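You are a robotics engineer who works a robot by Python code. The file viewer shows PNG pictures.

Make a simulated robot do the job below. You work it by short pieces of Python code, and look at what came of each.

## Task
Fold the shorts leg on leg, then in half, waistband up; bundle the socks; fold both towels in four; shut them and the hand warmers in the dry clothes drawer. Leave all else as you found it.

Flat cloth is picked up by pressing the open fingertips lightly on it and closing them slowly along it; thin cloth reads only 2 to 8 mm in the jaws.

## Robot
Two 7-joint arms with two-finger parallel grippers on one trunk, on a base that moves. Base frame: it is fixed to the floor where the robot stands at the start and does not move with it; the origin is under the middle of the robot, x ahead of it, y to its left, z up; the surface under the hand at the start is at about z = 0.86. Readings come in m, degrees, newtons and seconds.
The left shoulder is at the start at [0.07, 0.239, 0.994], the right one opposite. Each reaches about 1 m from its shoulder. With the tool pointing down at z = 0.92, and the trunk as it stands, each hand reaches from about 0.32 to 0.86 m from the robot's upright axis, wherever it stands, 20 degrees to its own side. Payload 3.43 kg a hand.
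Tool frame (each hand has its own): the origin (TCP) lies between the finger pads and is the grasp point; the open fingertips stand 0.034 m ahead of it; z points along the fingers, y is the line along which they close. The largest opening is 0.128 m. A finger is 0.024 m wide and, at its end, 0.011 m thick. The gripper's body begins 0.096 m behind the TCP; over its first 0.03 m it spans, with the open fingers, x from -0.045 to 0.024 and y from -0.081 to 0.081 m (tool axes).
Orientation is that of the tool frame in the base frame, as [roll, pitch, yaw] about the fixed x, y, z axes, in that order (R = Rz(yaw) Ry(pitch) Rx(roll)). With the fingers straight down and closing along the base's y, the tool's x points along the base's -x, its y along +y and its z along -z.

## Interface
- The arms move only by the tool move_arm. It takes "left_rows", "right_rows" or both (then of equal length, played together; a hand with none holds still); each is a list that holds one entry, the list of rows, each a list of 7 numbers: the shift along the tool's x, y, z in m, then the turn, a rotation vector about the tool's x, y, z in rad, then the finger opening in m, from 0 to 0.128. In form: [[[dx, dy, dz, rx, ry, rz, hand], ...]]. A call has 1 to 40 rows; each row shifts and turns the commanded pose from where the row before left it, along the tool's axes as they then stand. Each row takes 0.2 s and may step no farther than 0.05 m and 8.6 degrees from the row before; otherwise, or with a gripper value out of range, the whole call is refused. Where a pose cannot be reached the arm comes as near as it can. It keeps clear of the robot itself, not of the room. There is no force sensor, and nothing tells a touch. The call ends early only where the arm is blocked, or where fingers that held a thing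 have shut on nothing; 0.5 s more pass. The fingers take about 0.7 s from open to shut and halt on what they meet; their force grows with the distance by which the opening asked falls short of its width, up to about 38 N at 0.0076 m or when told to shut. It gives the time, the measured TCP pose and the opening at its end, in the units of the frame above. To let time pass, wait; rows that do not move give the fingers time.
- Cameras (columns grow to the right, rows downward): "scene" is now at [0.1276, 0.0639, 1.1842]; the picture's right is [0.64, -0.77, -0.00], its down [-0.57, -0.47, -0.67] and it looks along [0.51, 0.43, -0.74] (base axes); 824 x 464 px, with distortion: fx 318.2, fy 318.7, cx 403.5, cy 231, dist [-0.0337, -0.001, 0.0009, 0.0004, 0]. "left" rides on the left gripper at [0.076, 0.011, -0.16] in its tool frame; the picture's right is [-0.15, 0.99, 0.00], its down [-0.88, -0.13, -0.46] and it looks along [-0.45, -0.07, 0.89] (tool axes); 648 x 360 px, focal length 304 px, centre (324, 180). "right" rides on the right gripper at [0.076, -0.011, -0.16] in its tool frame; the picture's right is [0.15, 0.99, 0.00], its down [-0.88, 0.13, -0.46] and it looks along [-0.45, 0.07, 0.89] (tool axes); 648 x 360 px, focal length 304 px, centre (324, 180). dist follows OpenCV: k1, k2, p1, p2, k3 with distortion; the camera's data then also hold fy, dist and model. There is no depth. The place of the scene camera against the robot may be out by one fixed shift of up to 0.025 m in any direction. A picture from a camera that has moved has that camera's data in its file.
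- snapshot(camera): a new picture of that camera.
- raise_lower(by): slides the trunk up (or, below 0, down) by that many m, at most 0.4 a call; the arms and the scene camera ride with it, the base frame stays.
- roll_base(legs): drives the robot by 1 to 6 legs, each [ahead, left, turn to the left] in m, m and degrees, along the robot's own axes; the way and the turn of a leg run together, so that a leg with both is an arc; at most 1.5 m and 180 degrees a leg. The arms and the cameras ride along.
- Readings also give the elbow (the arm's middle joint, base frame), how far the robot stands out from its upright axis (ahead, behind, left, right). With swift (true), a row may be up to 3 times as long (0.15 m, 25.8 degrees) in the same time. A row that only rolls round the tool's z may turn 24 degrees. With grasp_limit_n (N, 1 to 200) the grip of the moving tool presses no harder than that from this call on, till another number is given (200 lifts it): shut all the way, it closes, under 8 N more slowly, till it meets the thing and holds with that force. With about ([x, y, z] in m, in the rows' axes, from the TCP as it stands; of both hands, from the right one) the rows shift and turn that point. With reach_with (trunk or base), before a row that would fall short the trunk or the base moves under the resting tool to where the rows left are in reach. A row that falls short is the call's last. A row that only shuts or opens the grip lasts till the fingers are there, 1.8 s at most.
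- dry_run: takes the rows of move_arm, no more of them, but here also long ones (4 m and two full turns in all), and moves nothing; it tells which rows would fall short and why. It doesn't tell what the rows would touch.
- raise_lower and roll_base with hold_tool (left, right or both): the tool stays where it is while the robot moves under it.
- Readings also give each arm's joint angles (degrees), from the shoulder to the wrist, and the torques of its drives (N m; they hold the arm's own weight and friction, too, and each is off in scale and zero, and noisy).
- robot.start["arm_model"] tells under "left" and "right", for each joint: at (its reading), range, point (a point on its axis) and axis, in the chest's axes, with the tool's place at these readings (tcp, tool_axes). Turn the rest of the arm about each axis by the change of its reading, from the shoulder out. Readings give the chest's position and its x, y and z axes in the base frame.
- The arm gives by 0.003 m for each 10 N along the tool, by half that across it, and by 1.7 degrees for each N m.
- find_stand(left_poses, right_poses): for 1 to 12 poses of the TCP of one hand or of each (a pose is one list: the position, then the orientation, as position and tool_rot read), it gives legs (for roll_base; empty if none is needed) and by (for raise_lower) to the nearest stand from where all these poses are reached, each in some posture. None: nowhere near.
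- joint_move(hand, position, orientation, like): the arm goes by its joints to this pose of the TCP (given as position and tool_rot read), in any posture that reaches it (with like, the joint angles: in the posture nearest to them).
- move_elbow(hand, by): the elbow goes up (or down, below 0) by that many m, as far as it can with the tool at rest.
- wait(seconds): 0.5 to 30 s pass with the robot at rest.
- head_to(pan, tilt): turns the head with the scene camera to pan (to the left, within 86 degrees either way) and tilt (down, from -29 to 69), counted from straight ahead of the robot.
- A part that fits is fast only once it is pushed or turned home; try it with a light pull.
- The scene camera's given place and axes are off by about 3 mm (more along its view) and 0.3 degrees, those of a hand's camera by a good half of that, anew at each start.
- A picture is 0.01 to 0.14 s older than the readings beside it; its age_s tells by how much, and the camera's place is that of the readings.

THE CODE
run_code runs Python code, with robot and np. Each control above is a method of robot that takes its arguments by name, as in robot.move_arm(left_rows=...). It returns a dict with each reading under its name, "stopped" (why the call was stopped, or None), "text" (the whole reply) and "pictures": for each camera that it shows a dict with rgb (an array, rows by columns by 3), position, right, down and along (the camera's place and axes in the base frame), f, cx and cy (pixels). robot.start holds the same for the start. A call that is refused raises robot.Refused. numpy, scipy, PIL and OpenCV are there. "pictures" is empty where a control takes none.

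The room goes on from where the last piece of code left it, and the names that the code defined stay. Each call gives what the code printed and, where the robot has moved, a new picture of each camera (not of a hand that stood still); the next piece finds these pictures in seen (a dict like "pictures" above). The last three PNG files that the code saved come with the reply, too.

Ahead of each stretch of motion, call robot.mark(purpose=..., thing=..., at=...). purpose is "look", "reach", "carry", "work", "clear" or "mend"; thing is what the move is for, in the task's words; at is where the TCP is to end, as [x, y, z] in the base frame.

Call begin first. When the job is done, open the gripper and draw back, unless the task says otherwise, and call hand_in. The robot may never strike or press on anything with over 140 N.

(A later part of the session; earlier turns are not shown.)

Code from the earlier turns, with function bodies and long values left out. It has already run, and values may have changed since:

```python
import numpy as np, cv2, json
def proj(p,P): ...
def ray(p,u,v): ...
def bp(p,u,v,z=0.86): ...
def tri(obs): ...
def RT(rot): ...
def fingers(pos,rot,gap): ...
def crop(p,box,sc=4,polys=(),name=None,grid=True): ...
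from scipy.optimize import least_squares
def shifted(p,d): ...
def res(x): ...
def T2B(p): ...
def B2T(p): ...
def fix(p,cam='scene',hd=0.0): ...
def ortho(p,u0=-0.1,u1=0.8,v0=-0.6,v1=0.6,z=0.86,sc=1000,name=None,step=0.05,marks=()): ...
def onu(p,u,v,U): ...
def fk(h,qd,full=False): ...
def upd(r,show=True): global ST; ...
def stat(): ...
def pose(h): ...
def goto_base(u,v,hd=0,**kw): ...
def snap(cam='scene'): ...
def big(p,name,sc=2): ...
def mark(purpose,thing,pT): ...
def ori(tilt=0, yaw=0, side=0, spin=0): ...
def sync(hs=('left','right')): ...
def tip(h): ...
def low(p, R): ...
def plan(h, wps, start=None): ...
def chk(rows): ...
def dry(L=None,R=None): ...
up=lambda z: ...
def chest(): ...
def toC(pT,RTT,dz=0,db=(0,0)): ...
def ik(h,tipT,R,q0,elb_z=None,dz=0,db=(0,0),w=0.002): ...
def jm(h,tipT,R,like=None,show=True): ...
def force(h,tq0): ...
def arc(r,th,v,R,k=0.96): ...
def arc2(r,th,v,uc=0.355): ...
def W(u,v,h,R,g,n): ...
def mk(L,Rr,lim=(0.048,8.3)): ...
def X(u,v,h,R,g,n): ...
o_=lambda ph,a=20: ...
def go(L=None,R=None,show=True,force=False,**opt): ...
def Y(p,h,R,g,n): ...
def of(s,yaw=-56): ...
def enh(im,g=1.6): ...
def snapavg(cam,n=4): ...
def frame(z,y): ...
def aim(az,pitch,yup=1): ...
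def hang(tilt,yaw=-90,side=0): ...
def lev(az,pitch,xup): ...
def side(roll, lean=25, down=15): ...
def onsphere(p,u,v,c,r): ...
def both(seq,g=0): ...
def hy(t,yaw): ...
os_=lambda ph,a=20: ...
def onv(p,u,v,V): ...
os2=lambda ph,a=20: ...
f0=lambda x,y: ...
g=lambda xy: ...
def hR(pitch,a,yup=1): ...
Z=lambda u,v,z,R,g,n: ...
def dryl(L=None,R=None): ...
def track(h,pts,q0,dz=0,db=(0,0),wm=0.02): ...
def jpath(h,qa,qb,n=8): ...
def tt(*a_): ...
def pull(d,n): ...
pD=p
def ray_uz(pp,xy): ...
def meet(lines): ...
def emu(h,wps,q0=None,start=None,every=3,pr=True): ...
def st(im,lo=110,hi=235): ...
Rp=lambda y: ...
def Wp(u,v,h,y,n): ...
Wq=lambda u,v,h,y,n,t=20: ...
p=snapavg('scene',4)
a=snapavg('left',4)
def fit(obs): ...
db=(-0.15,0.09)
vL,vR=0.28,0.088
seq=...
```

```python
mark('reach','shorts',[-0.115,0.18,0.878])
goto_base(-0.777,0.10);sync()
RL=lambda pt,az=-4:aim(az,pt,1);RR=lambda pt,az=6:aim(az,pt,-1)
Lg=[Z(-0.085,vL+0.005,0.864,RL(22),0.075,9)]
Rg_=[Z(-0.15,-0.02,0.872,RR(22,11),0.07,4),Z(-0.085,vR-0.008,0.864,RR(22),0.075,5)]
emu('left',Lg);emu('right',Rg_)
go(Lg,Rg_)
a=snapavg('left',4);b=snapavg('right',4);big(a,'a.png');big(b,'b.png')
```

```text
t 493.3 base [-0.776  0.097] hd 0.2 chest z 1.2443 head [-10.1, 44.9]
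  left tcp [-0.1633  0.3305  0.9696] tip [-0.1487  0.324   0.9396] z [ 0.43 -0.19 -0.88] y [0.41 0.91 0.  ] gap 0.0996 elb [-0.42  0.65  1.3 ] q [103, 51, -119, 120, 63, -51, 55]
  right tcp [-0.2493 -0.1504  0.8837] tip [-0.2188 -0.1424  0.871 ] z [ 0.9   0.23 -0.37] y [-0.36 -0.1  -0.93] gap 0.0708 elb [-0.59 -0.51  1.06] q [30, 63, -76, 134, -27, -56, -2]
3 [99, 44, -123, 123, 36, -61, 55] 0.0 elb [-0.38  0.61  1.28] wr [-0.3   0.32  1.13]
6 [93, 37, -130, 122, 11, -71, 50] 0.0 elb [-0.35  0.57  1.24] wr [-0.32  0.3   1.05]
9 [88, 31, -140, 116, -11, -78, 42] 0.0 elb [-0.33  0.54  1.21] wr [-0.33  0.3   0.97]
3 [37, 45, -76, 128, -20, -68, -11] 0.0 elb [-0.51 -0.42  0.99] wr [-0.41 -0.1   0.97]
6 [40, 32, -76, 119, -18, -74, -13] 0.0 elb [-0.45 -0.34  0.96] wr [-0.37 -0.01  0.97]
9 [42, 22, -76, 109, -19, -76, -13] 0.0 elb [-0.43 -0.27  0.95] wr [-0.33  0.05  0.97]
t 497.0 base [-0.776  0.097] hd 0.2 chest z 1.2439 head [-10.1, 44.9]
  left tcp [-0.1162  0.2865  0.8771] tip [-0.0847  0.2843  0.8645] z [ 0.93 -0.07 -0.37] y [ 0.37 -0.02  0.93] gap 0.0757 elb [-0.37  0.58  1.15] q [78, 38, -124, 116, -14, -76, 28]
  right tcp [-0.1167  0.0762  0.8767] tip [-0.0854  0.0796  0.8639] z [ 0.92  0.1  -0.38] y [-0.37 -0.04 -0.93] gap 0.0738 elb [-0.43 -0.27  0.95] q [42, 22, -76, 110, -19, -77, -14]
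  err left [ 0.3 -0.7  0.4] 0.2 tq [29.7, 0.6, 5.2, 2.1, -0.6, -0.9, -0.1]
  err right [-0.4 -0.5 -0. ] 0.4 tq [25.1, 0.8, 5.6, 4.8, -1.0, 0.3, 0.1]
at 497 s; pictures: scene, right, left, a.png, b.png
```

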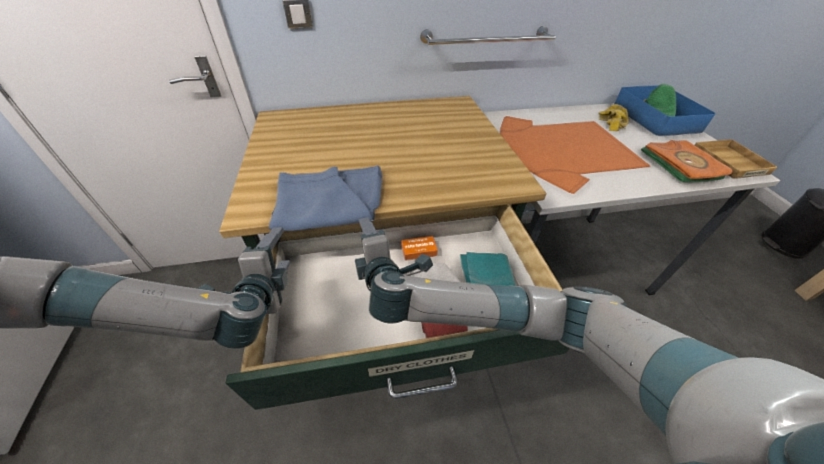

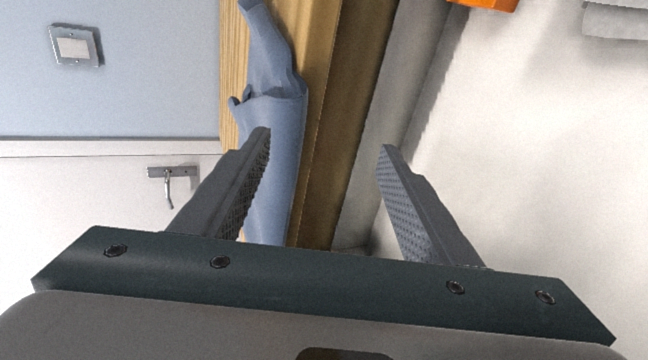

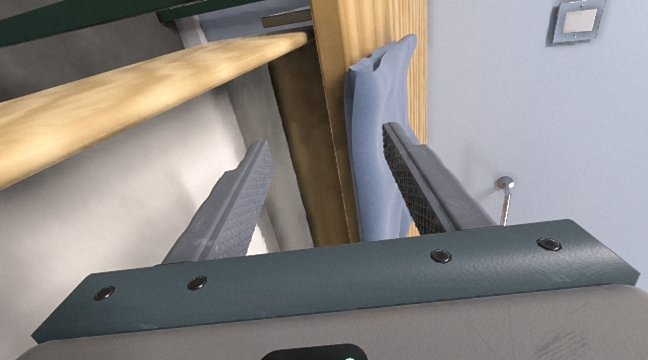

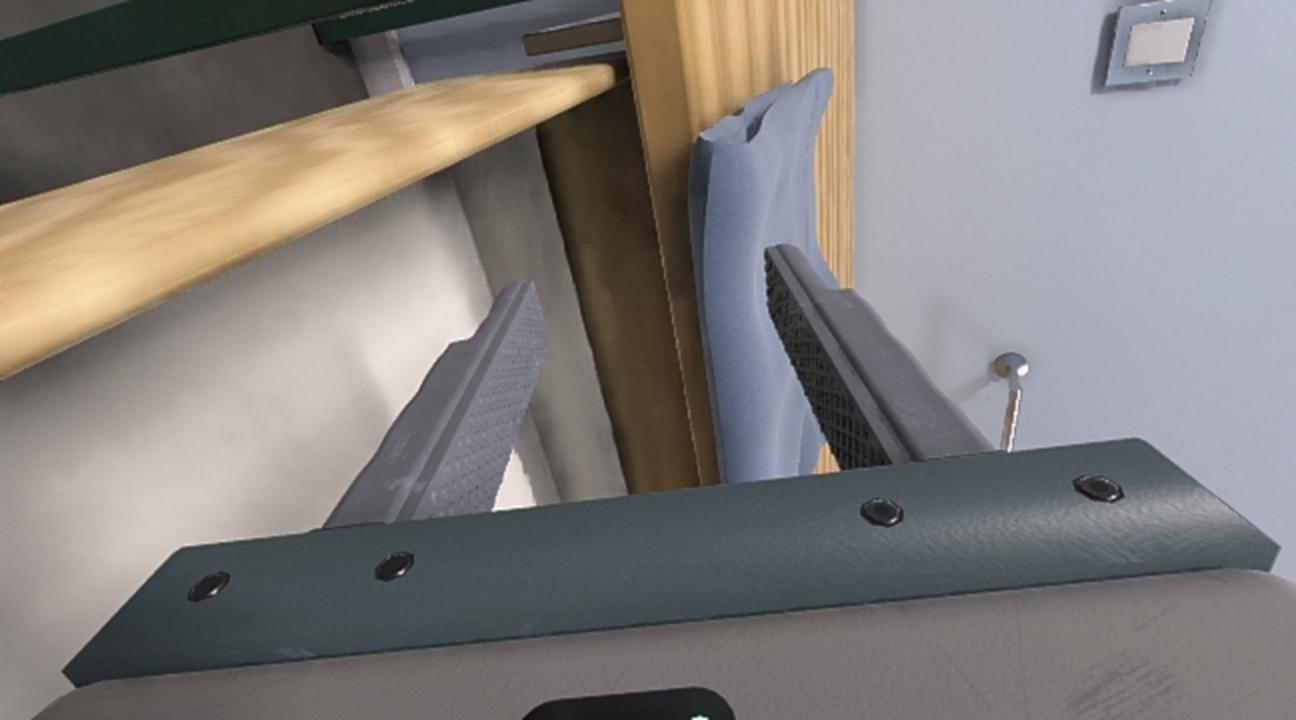

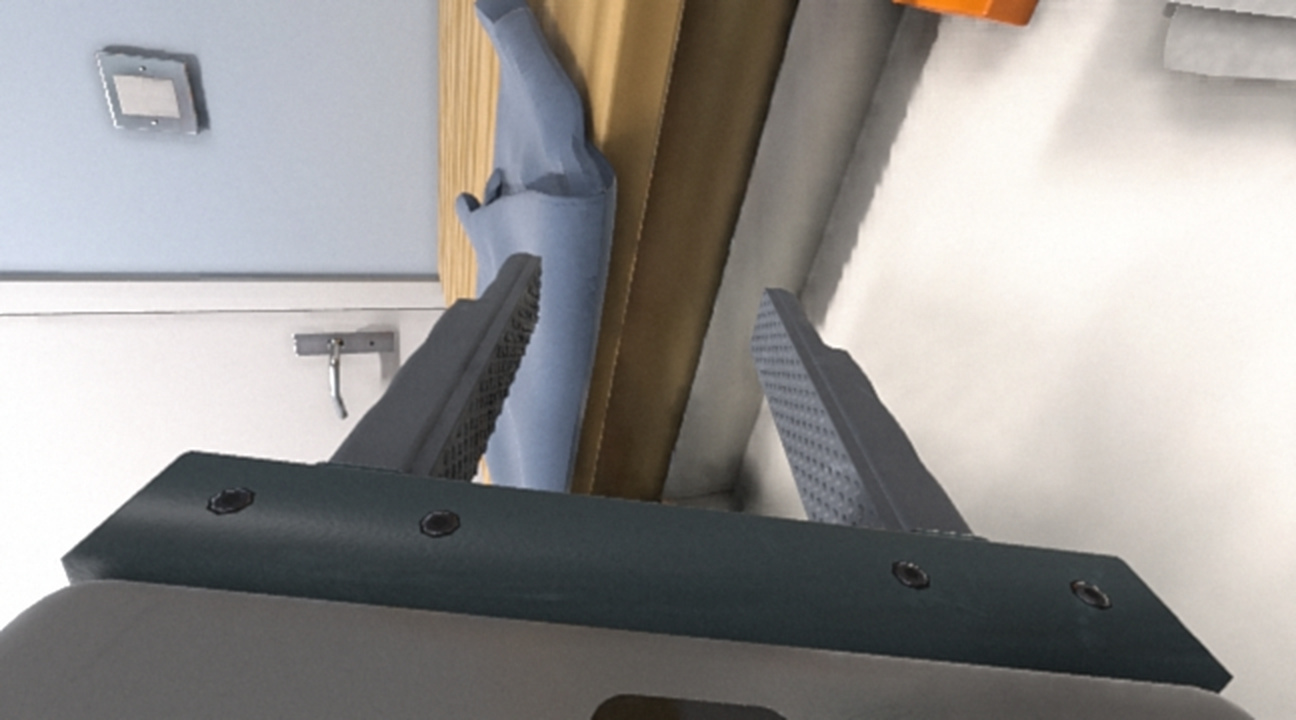

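```python
p=snapavg('scene',6);crop(p,(255,155,400,245),8,name='c.png')
crop(a,(325,20,435,130),8,name='a.png');crop(b,(220,30,330,140),8,name='b.png')
print('table edge top L',onu(a,*g((690,100)),0).round(3),'bottom',onu(a,*g((660,230)),0).round(3),'R bottom',onu(b,*g((640,230)),0).round(3))
for nm,pp,xy in[('Lend bottom',a,(694,145)),('Lend mid',a,(712,140)),('Lend top',a,(750,143)),('L bottom',a,(700,300)),('Rend bottom',b,(614,182)),('Rend top',b,(525,192)),('R bottom',b,(600,300))]:
    print(nm,[onu(pp,*g(xy),U).round(3).tolist() for U in(-0.015,-0.025,-0.035)])
```

```text
table edge top L [0.    0.333 0.86 ] bottom [0.    0.278 0.837] R bottom [0.    0.089 0.833]
Lend bottom [[-0.015, 0.319, 0.864], [-0.025, 0.321, 0.868], [-0.035, 0.323, 0.871]]
Lend mid [[-0.015, 0.32, 0.872], [-0.025, 0.322, 0.875], [-0.035, 0.324, 0.878]]
Lend top [[-0.015, 0.318, 0.887], [-0.025, 0.32, 0.889], [-0.035, 0.322, 0.892]]
L bottom [[-0.015, 0.249, 0.857], [-0.025, 0.255, 0.861], [-0.035, 0.26, 0.865]]
Rend bottom [[-0.015, 0.062, 0.856], [-0.025, 0.059, 0.86], [-0.035, 0.055, 0.863]]
Rend top [[-0.015, 0.069, 0.893], [-0.025, 0.065, 0.895], [-0.035, 0.062, 0.897]]
R bottom [[-0.015, 0.118, 0.853], [-0.025, 0.113, 0.857], [-0.035, 0.107, 0.861]]
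at 497 s; pictures: c.png, a.png, b.png
```

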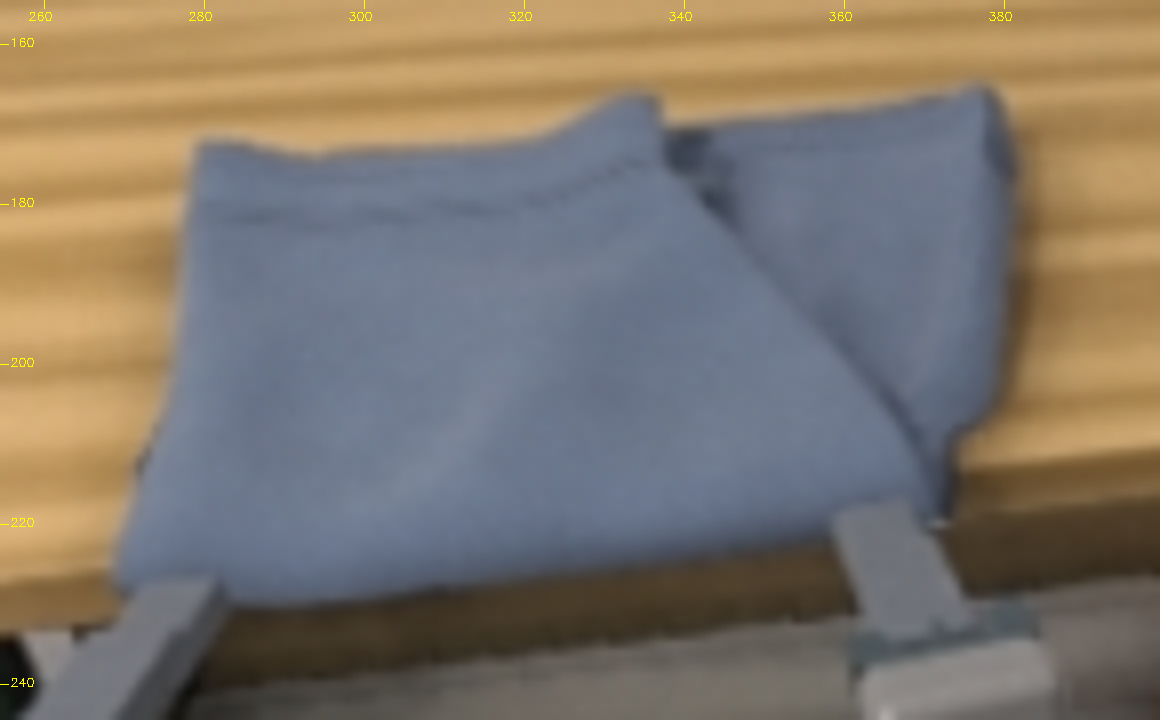

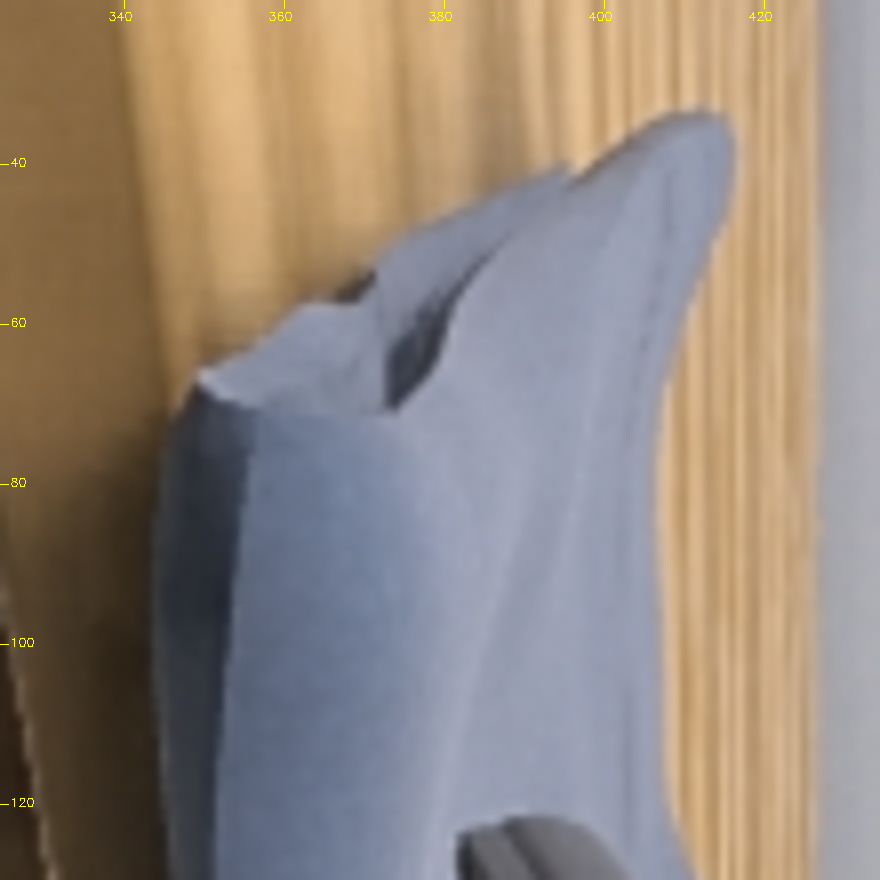

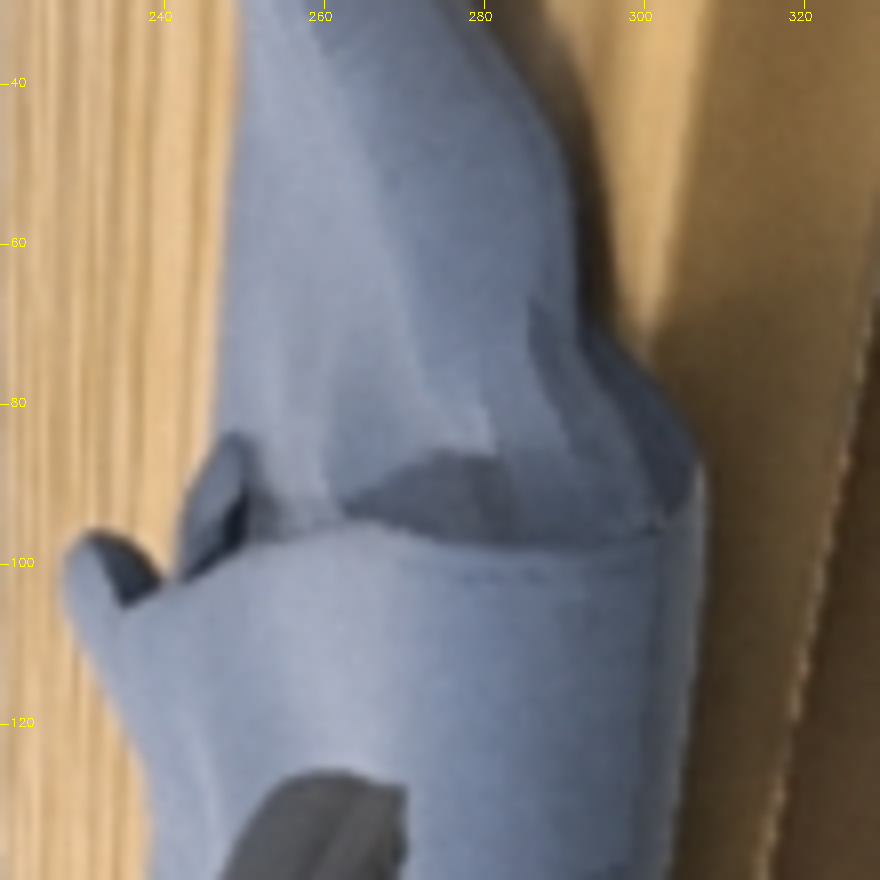

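```python
for xy in[(290,230),(320,227),(350,222.5)]: print([onu(p,*xy,U).round(3).tolist() for U in(-0.015,-0.025,-0.035)])
print('table lower edge',[onu(p,*xy,0).round(3).tolist() for xy in[(300,238.5),(390,228)]])
print([onu(a,*g((692,240)),U).round(3).tolist() for U in(-0.015,-0.025,-0.035)])
```

```text
[[-0.015, 0.268, 0.85], [-0.025, 0.265, 0.859], [-0.035, 0.262, 0.868]]
[[-0.015, 0.192, 0.848], [-0.025, 0.19, 0.857], [-0.035, 0.188, 0.866]]
[[-0.015, 0.113, 0.851], [-0.025, 0.113, 0.86], [-0.035, 0.112, 0.87]]
table lower edge [[0.0, 0.254, 0.8], [0.0, 0.007, 0.798]]
[[-0.015, 0.279, 0.858], [-0.025, 0.283, 0.861], [-0.035, 0.287, 0.865]]
at 497 s; pictures: none, as the robot has not moved
```

```python
vL,vR=0.283,0.095
def both(seq):
    return [Z(u,vL,z,RL(pt),gp,n) for u,z,pt,gp,n in seq],[Z(u,vR,z,RR(pt),gp,n) for u,z,pt,gp,n in seq]
mark('reach','shorts',[-0.037,0.19,0.879])
Lg,Rg_=both([(-0.04,0.873,22,0.074,2),(0.003,0.873,22,0.070,3),(0.001,0.871,22,0.05,1),(-0.002,0.869,22,0.03,1),(-0.005,0.867,22,0.014,1),(-0.006,0.866,22,0.0,1),(-0.006,0.866,22,0.0,2)])
go(Lg,Rg_,grasp_limit_n=200)
a=snapavg('left',3);b=snapavg('right',3);crop(a,(260,0,460,220),4,name='a.png');crop(b,(200,0,400,220),4,name='b.png')
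```

```text
t 499.7 base [-0.776  0.097] hd 0.2 chest z 1.2437 head [-10.1, 44.9]
  left tcp [-0.0368  0.2843  0.8798] tip [-0.0052  0.282   0.8673] z [ 0.93 -0.07 -0.37] y [ 0.37 -0.03  0.93] gap 0.0106 elb [-0.35  0.56  1.17] q [80, 34, -122, 104, -10, -65, 28]
  right tcp [-0.0371  0.0907  0.8788] tip [-0.0056  0.094   0.8664] z [ 0.93  0.1  -0.36] y [-0.36 -0.04 -0.93] gap 0.0087 elb [-0.4  -0.24  0.97] q [47, 18, -74, 96, -16, -68, -14]
  err left [ 0.7 -0.9  1.1] 0.4 tq [30.8, 0.7, 4.7, 1.5, -0.1, -0.2, -0.1]
  err right [ 0.3 -1.   0.1] 0.6 tq [27.4, 0.3, 4.2, 3.0, -0.1, -0.1, 0.2]
at 500 s; pictures: scene, right, left, a.png, b.png
```

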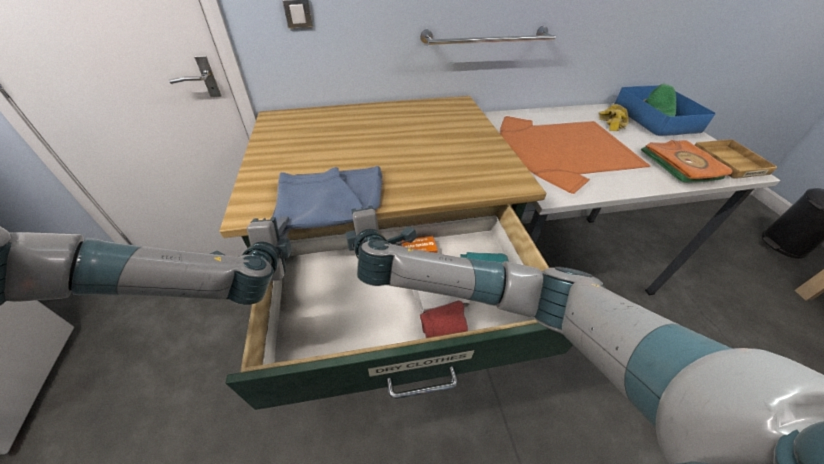

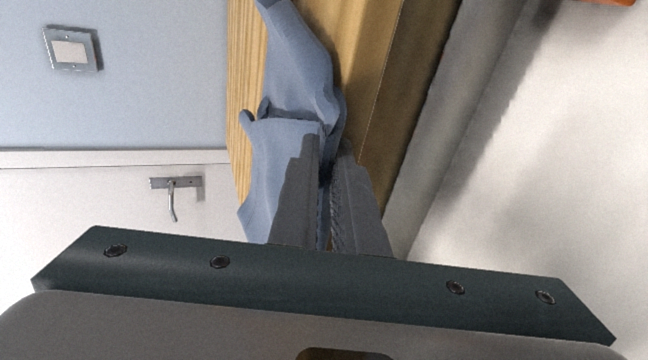

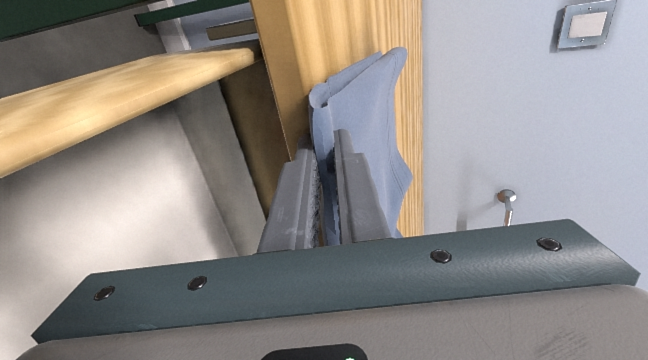

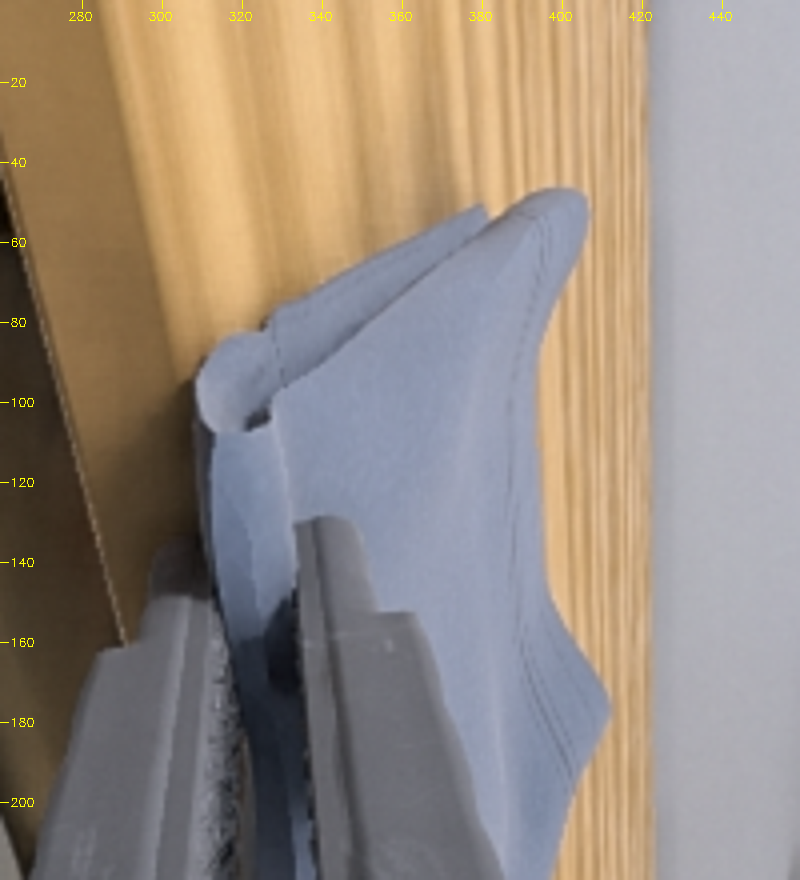

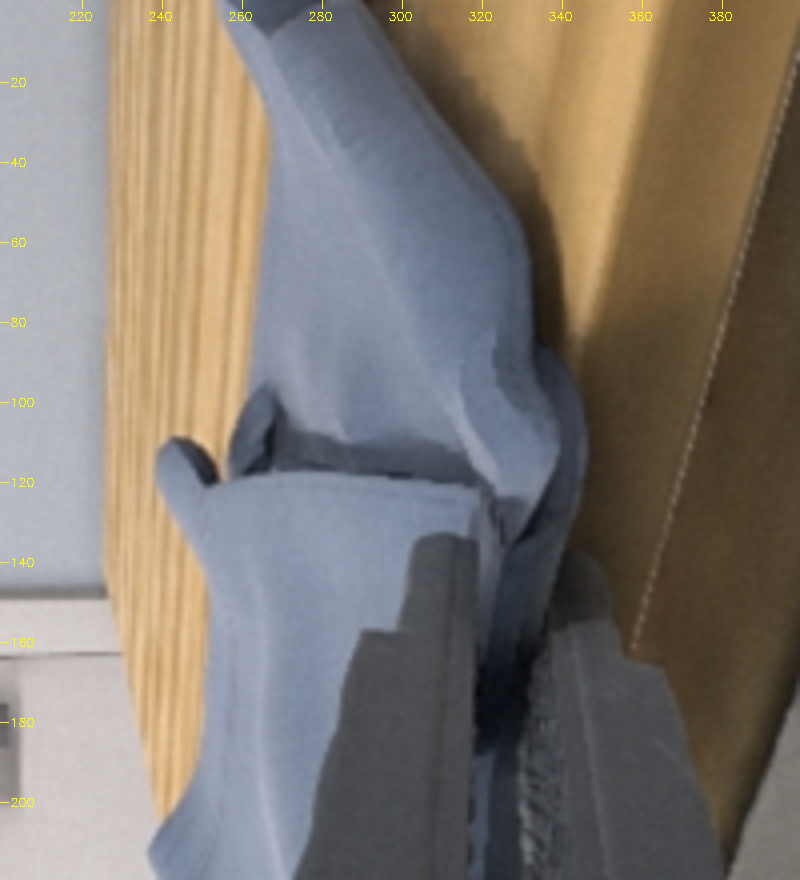

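```python
mark('carry','shorts',[-0.07,0.19,1.02])
Lg,Rg_=both([(-0.016,0.895,25,0,3),(-0.03,0.95,31,0,4),(-0.04,1.0,37,0,4)])
go(Lg,Rg_)
a=snapavg('left',3);b=snapavg('right',3);p=snapavg('scene',3)
big(a,'a.png');big(b,'b.png');crop(p,(230,130,420,260),6,name='c.png')
```

```text
t 503.0 base [-0.776  0.097] hd 0.2 chest z 1.2457 head [-10.1, 44.9]
  left tcp [-0.0669  0.2845  1.0208] tip [-0.0398  0.2825  1.0004] z [ 0.8  -0.06 -0.6 ] y [ 0.6  -0.05  0.8 ] gap 0.0101 elb [-0.36  0.59  1.31] q [103, 38, -122, 118, 28, -62, 12]
  right tcp [-0.0669  0.092   1.0201] tip [-0.0399  0.0949  0.9997] z [ 0.8   0.08 -0.6 ] y [-0.6  -0.06 -0.8 ] gap 0.0085 elb [-0.34 -0.24  1.05] q [60, 17, -64, 109, 15, -92, -27]
  err left [ 0.2 -0.4  0.3] 0.2 tq [33.4, -0.9, 6.5, -0.7, -0.6, -0.6, -0.1]
  err right [ 0.1 -0.1 -0.4] 0.1 tq [34.2, -1.5, 6.9, 2.7, -0.9, 0.2, 0.1]
at 504 s; pictures: scene, right, left, a.png, b.png, c.png
```

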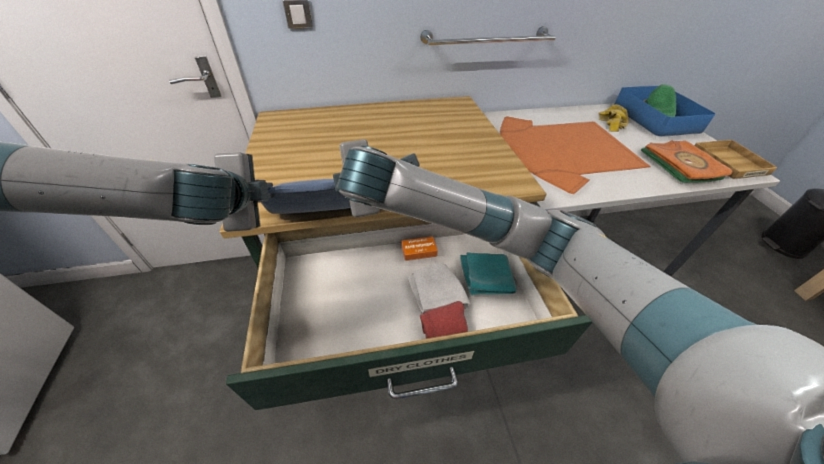

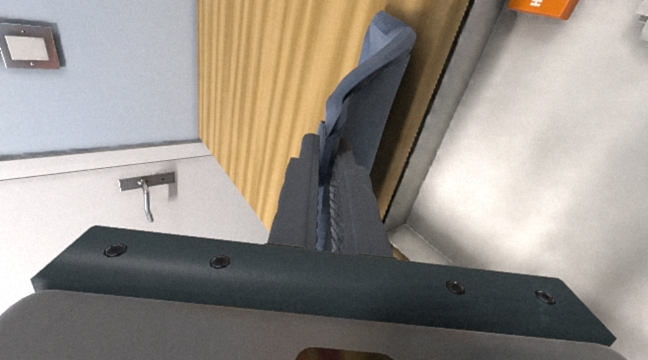

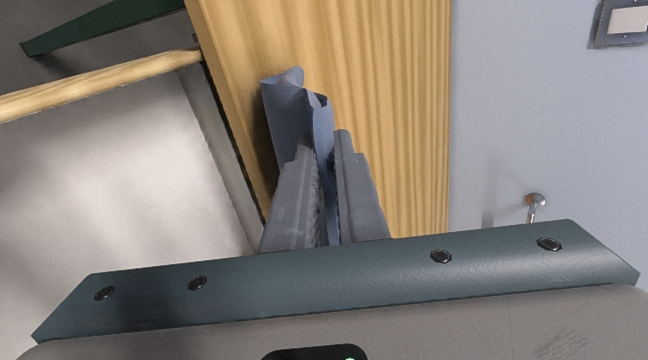

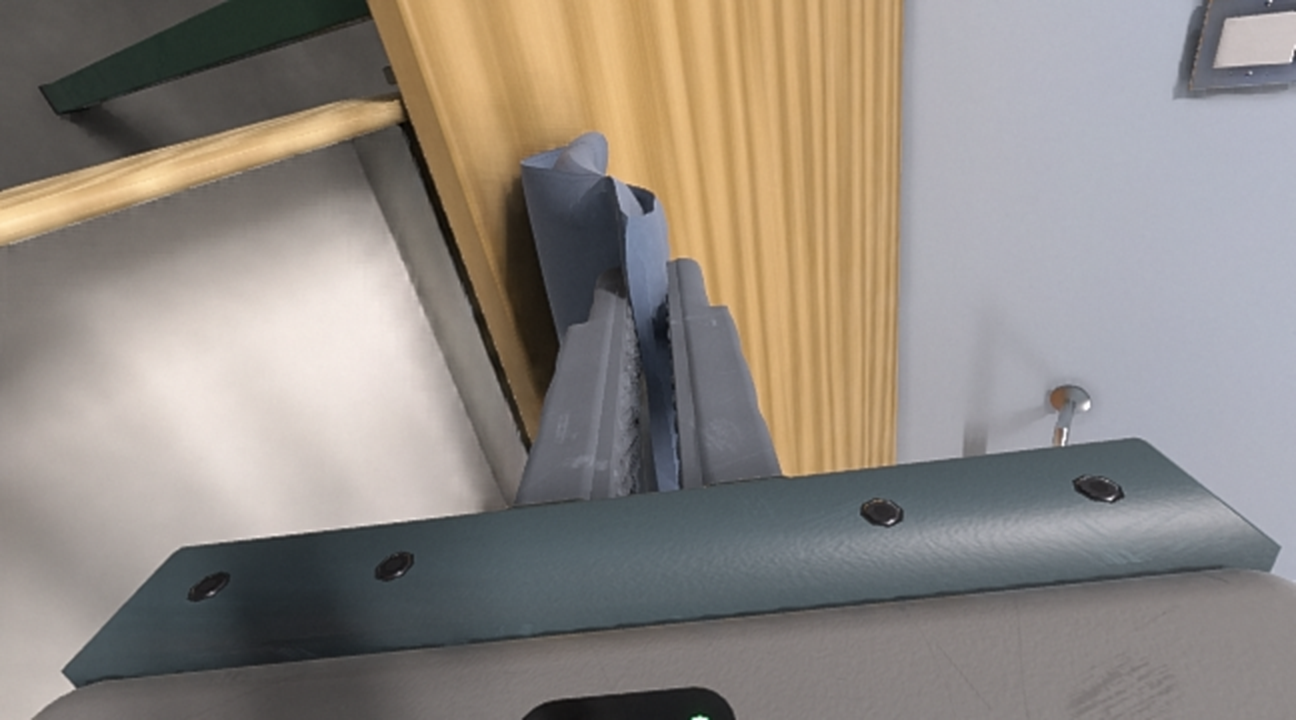

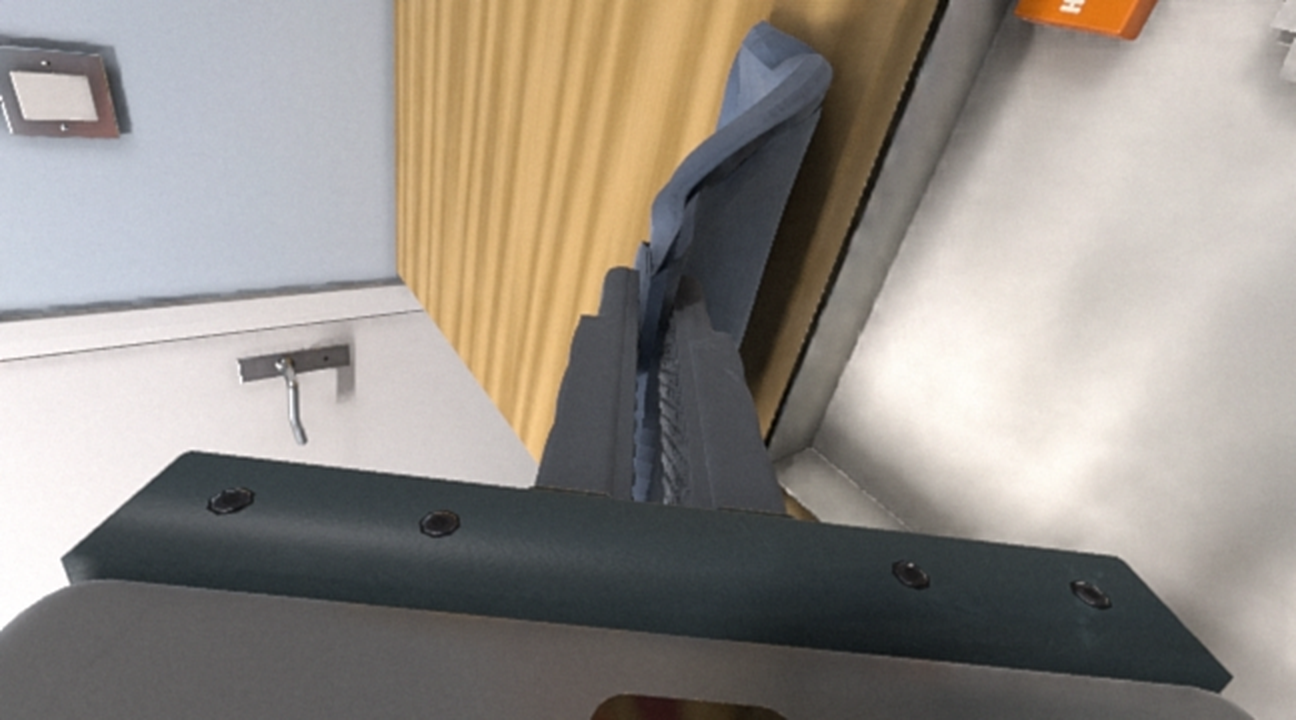

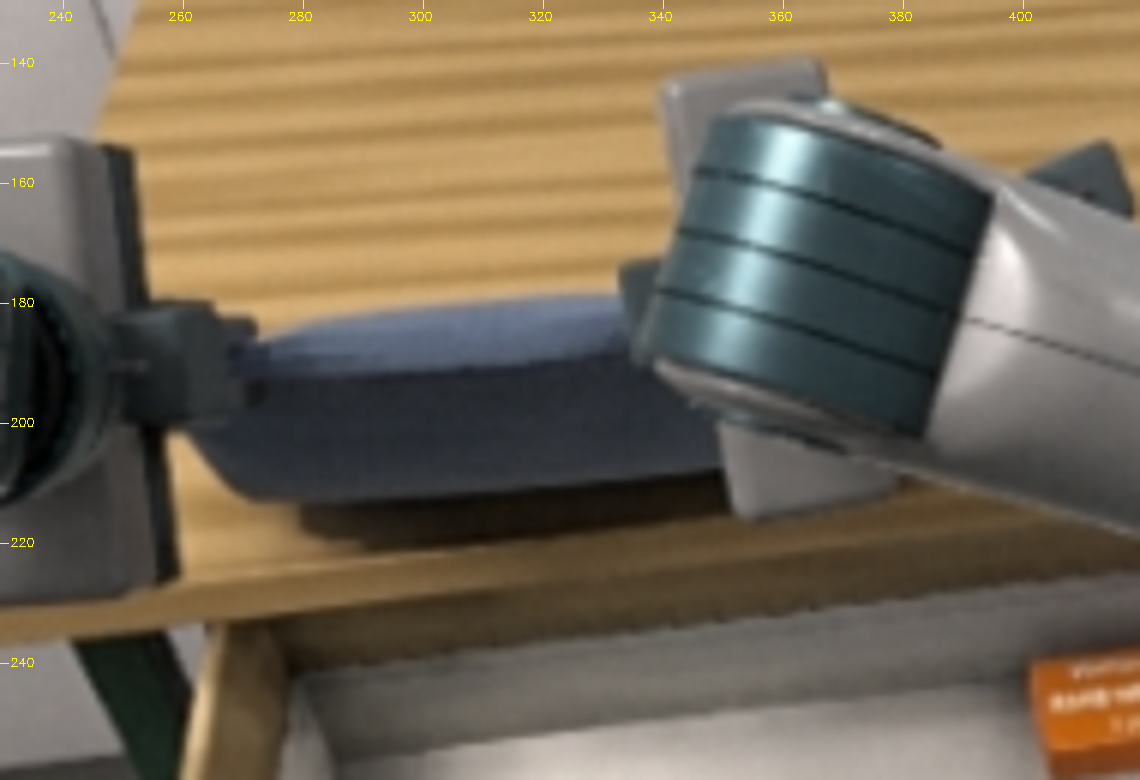

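```python
mark('carry','shorts',[-0.085,0.19,0.96])
Lg,Rg_=both([(-0.06,1.045,42,0,4),(-0.085,1.05,44,0,3),(-0.088,1.0,45,0,4),(-0.06,0.935,45,0,5)])
go(Lg,Rg_)
a=snapavg('left',3);b=snapavg('right',3);p=snapavg('scene',3)
big(a,'a.png');big(b,'b.png');crop(p,(230,170,450,320),5,name='c.png')
```

```text
t 507.8 base [-0.776  0.097] hd 0.2 chest z 1.2442 head [-10.1, 44.9]
  left tcp [-0.0838  0.284   0.9587] tip [-0.0598  0.2824  0.9347] z [ 0.71 -0.05 -0.71] y [ 0.7  -0.05  0.71] gap 0.0101 elb [-0.35  0.57  1.29] q [100, 37, -124, 115, 33, -59, 11]
  right tcp [-0.0845  0.0917  0.9593] tip [-0.0606  0.0943  0.9353] z [ 0.7   0.08 -0.71] y [-0.7  -0.08 -0.71] gap 0.0085 elb [-0.35 -0.24  1.03] q [57, 17, -65, 107, 19, -92, -27]
  err left [ 0.2 -0.6 -0.3] 0.2 tq [34.8, -0.6, 6.5, -0.4, -0.4, -0.5, -0.2]
  err right [-0.6 -0.8  0.3] 0.2 tq [33.3, 0.0, 6.8, 2.7, -0.9, 0.2, 0.1]
at 509 s; pictures: scene, right, left, a.png, b.png, c.png
```

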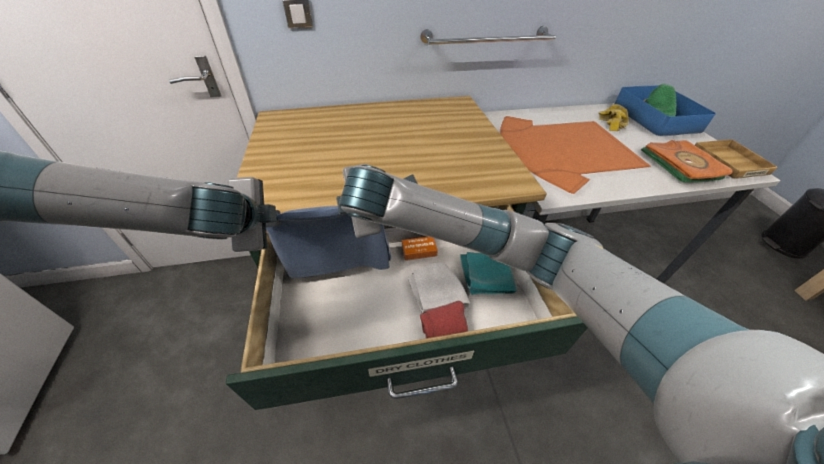

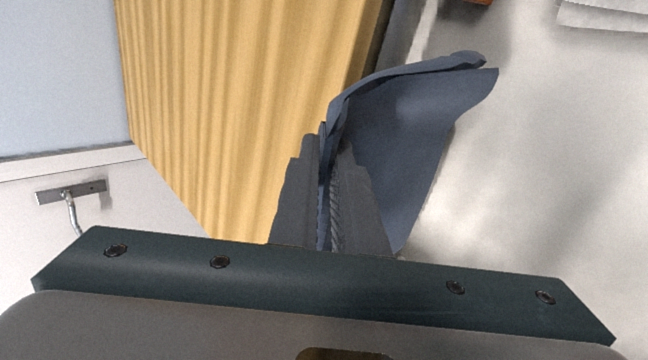

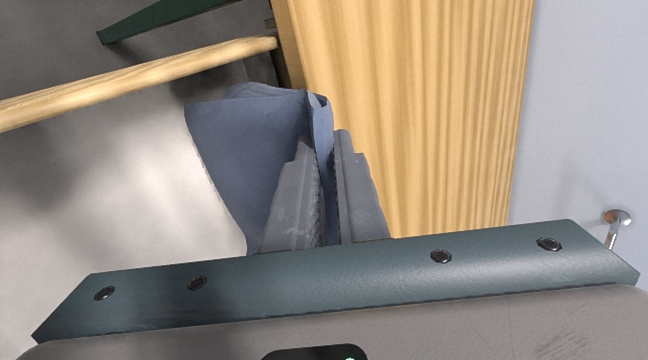

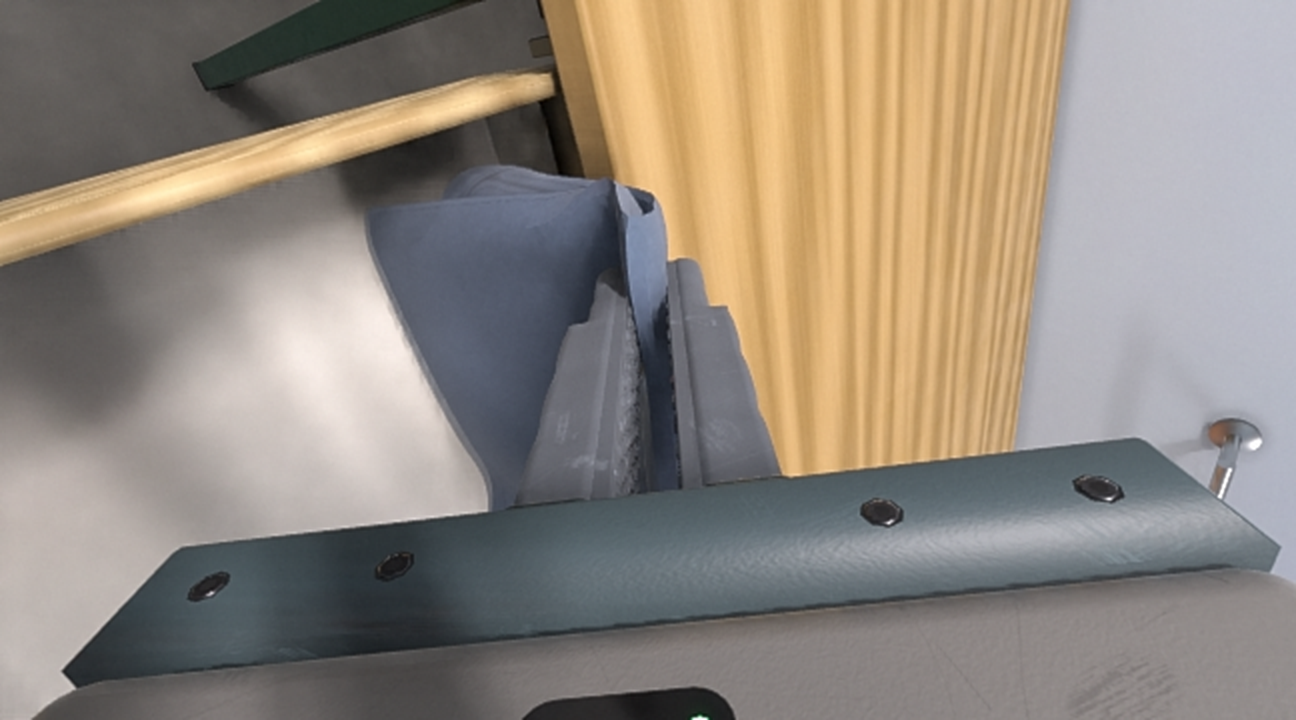

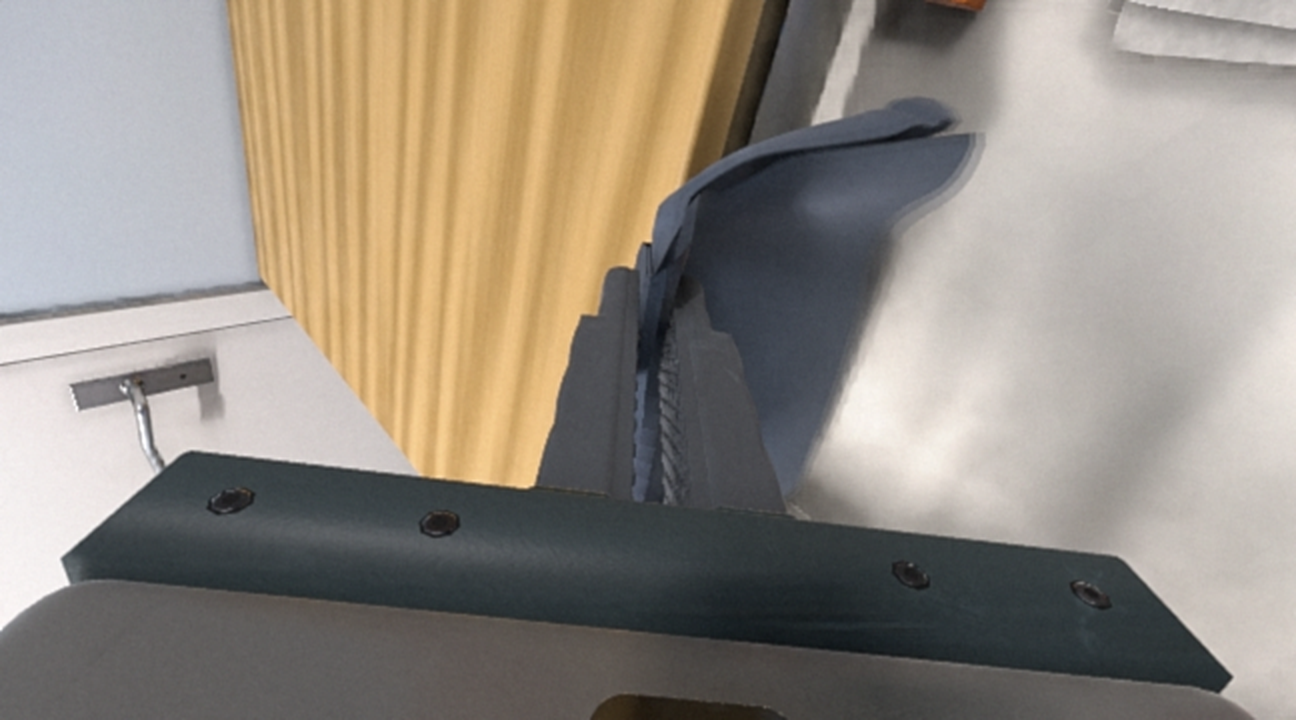

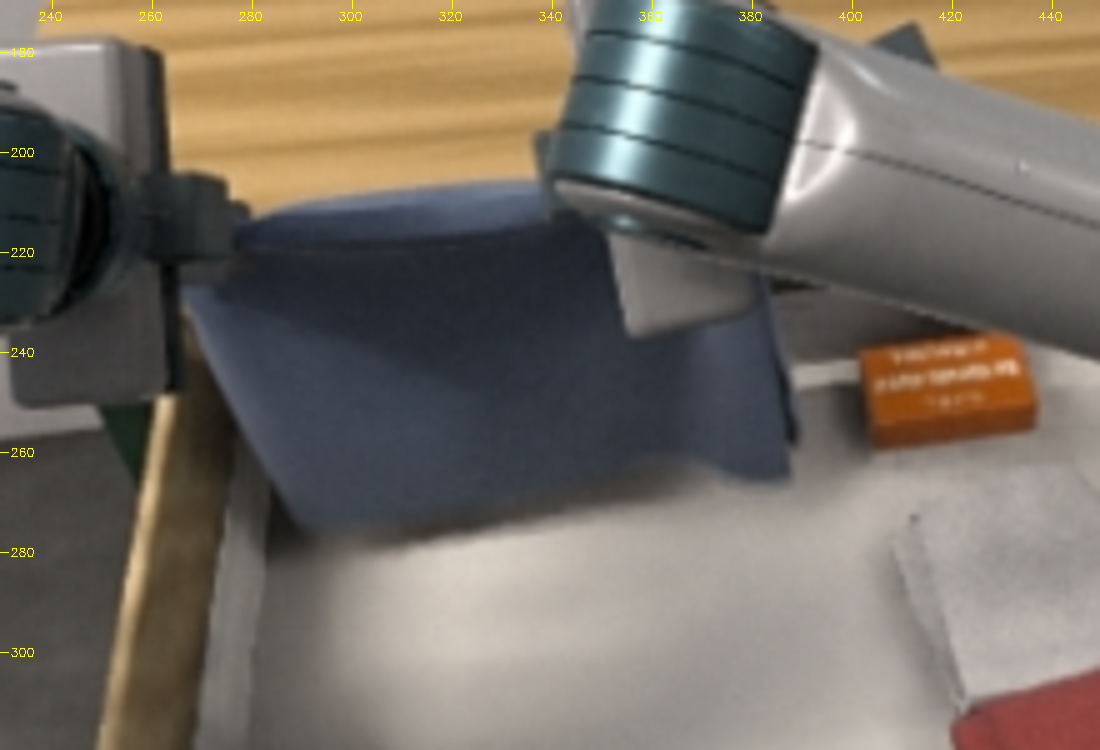

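```python
a=snapavg('left',3);b=snapavg('right',3);p=snapavg('scene',3)
crop(p,(260,220,420,300),7,name='c.png');crop(a,(160,70,330,260),5,name='a.png');crop(b,(340,30,520,260),4,name='b.png')
print('left corner',tt((p,291,275.5),(a,*g((368,208)))))
print('right corner',tt((p,387,265),(b,*g((975,134)))))
print('right corner2',tt((p,389,257),(b,*g((950,118)))))
print('mid',meet([ray_uz(p,(330,270)),ray_uz(a,g((430,380))),ray_uz(b,g((850,370)))]))
```

```text
left corner (array([-0.0562,  0.2987,  0.7117]), [[-1.0, 1.4], [4.1, 1.7]])
right corner (array([-0.0717,  0.0288,  0.7268]), [[-0.4, -0.1], [1.0, -1.1]])
right corner2 (array([-0.0666,  0.0226,  0.7546]), [[-0.8, -0.1], [1.9, -2.2]])
mid (array([-0.0723,  0.7384]), array([ 0.0001,  0.0032, -0.0033]))
at 510 s; pictures: c.png, a.png, b.png
```

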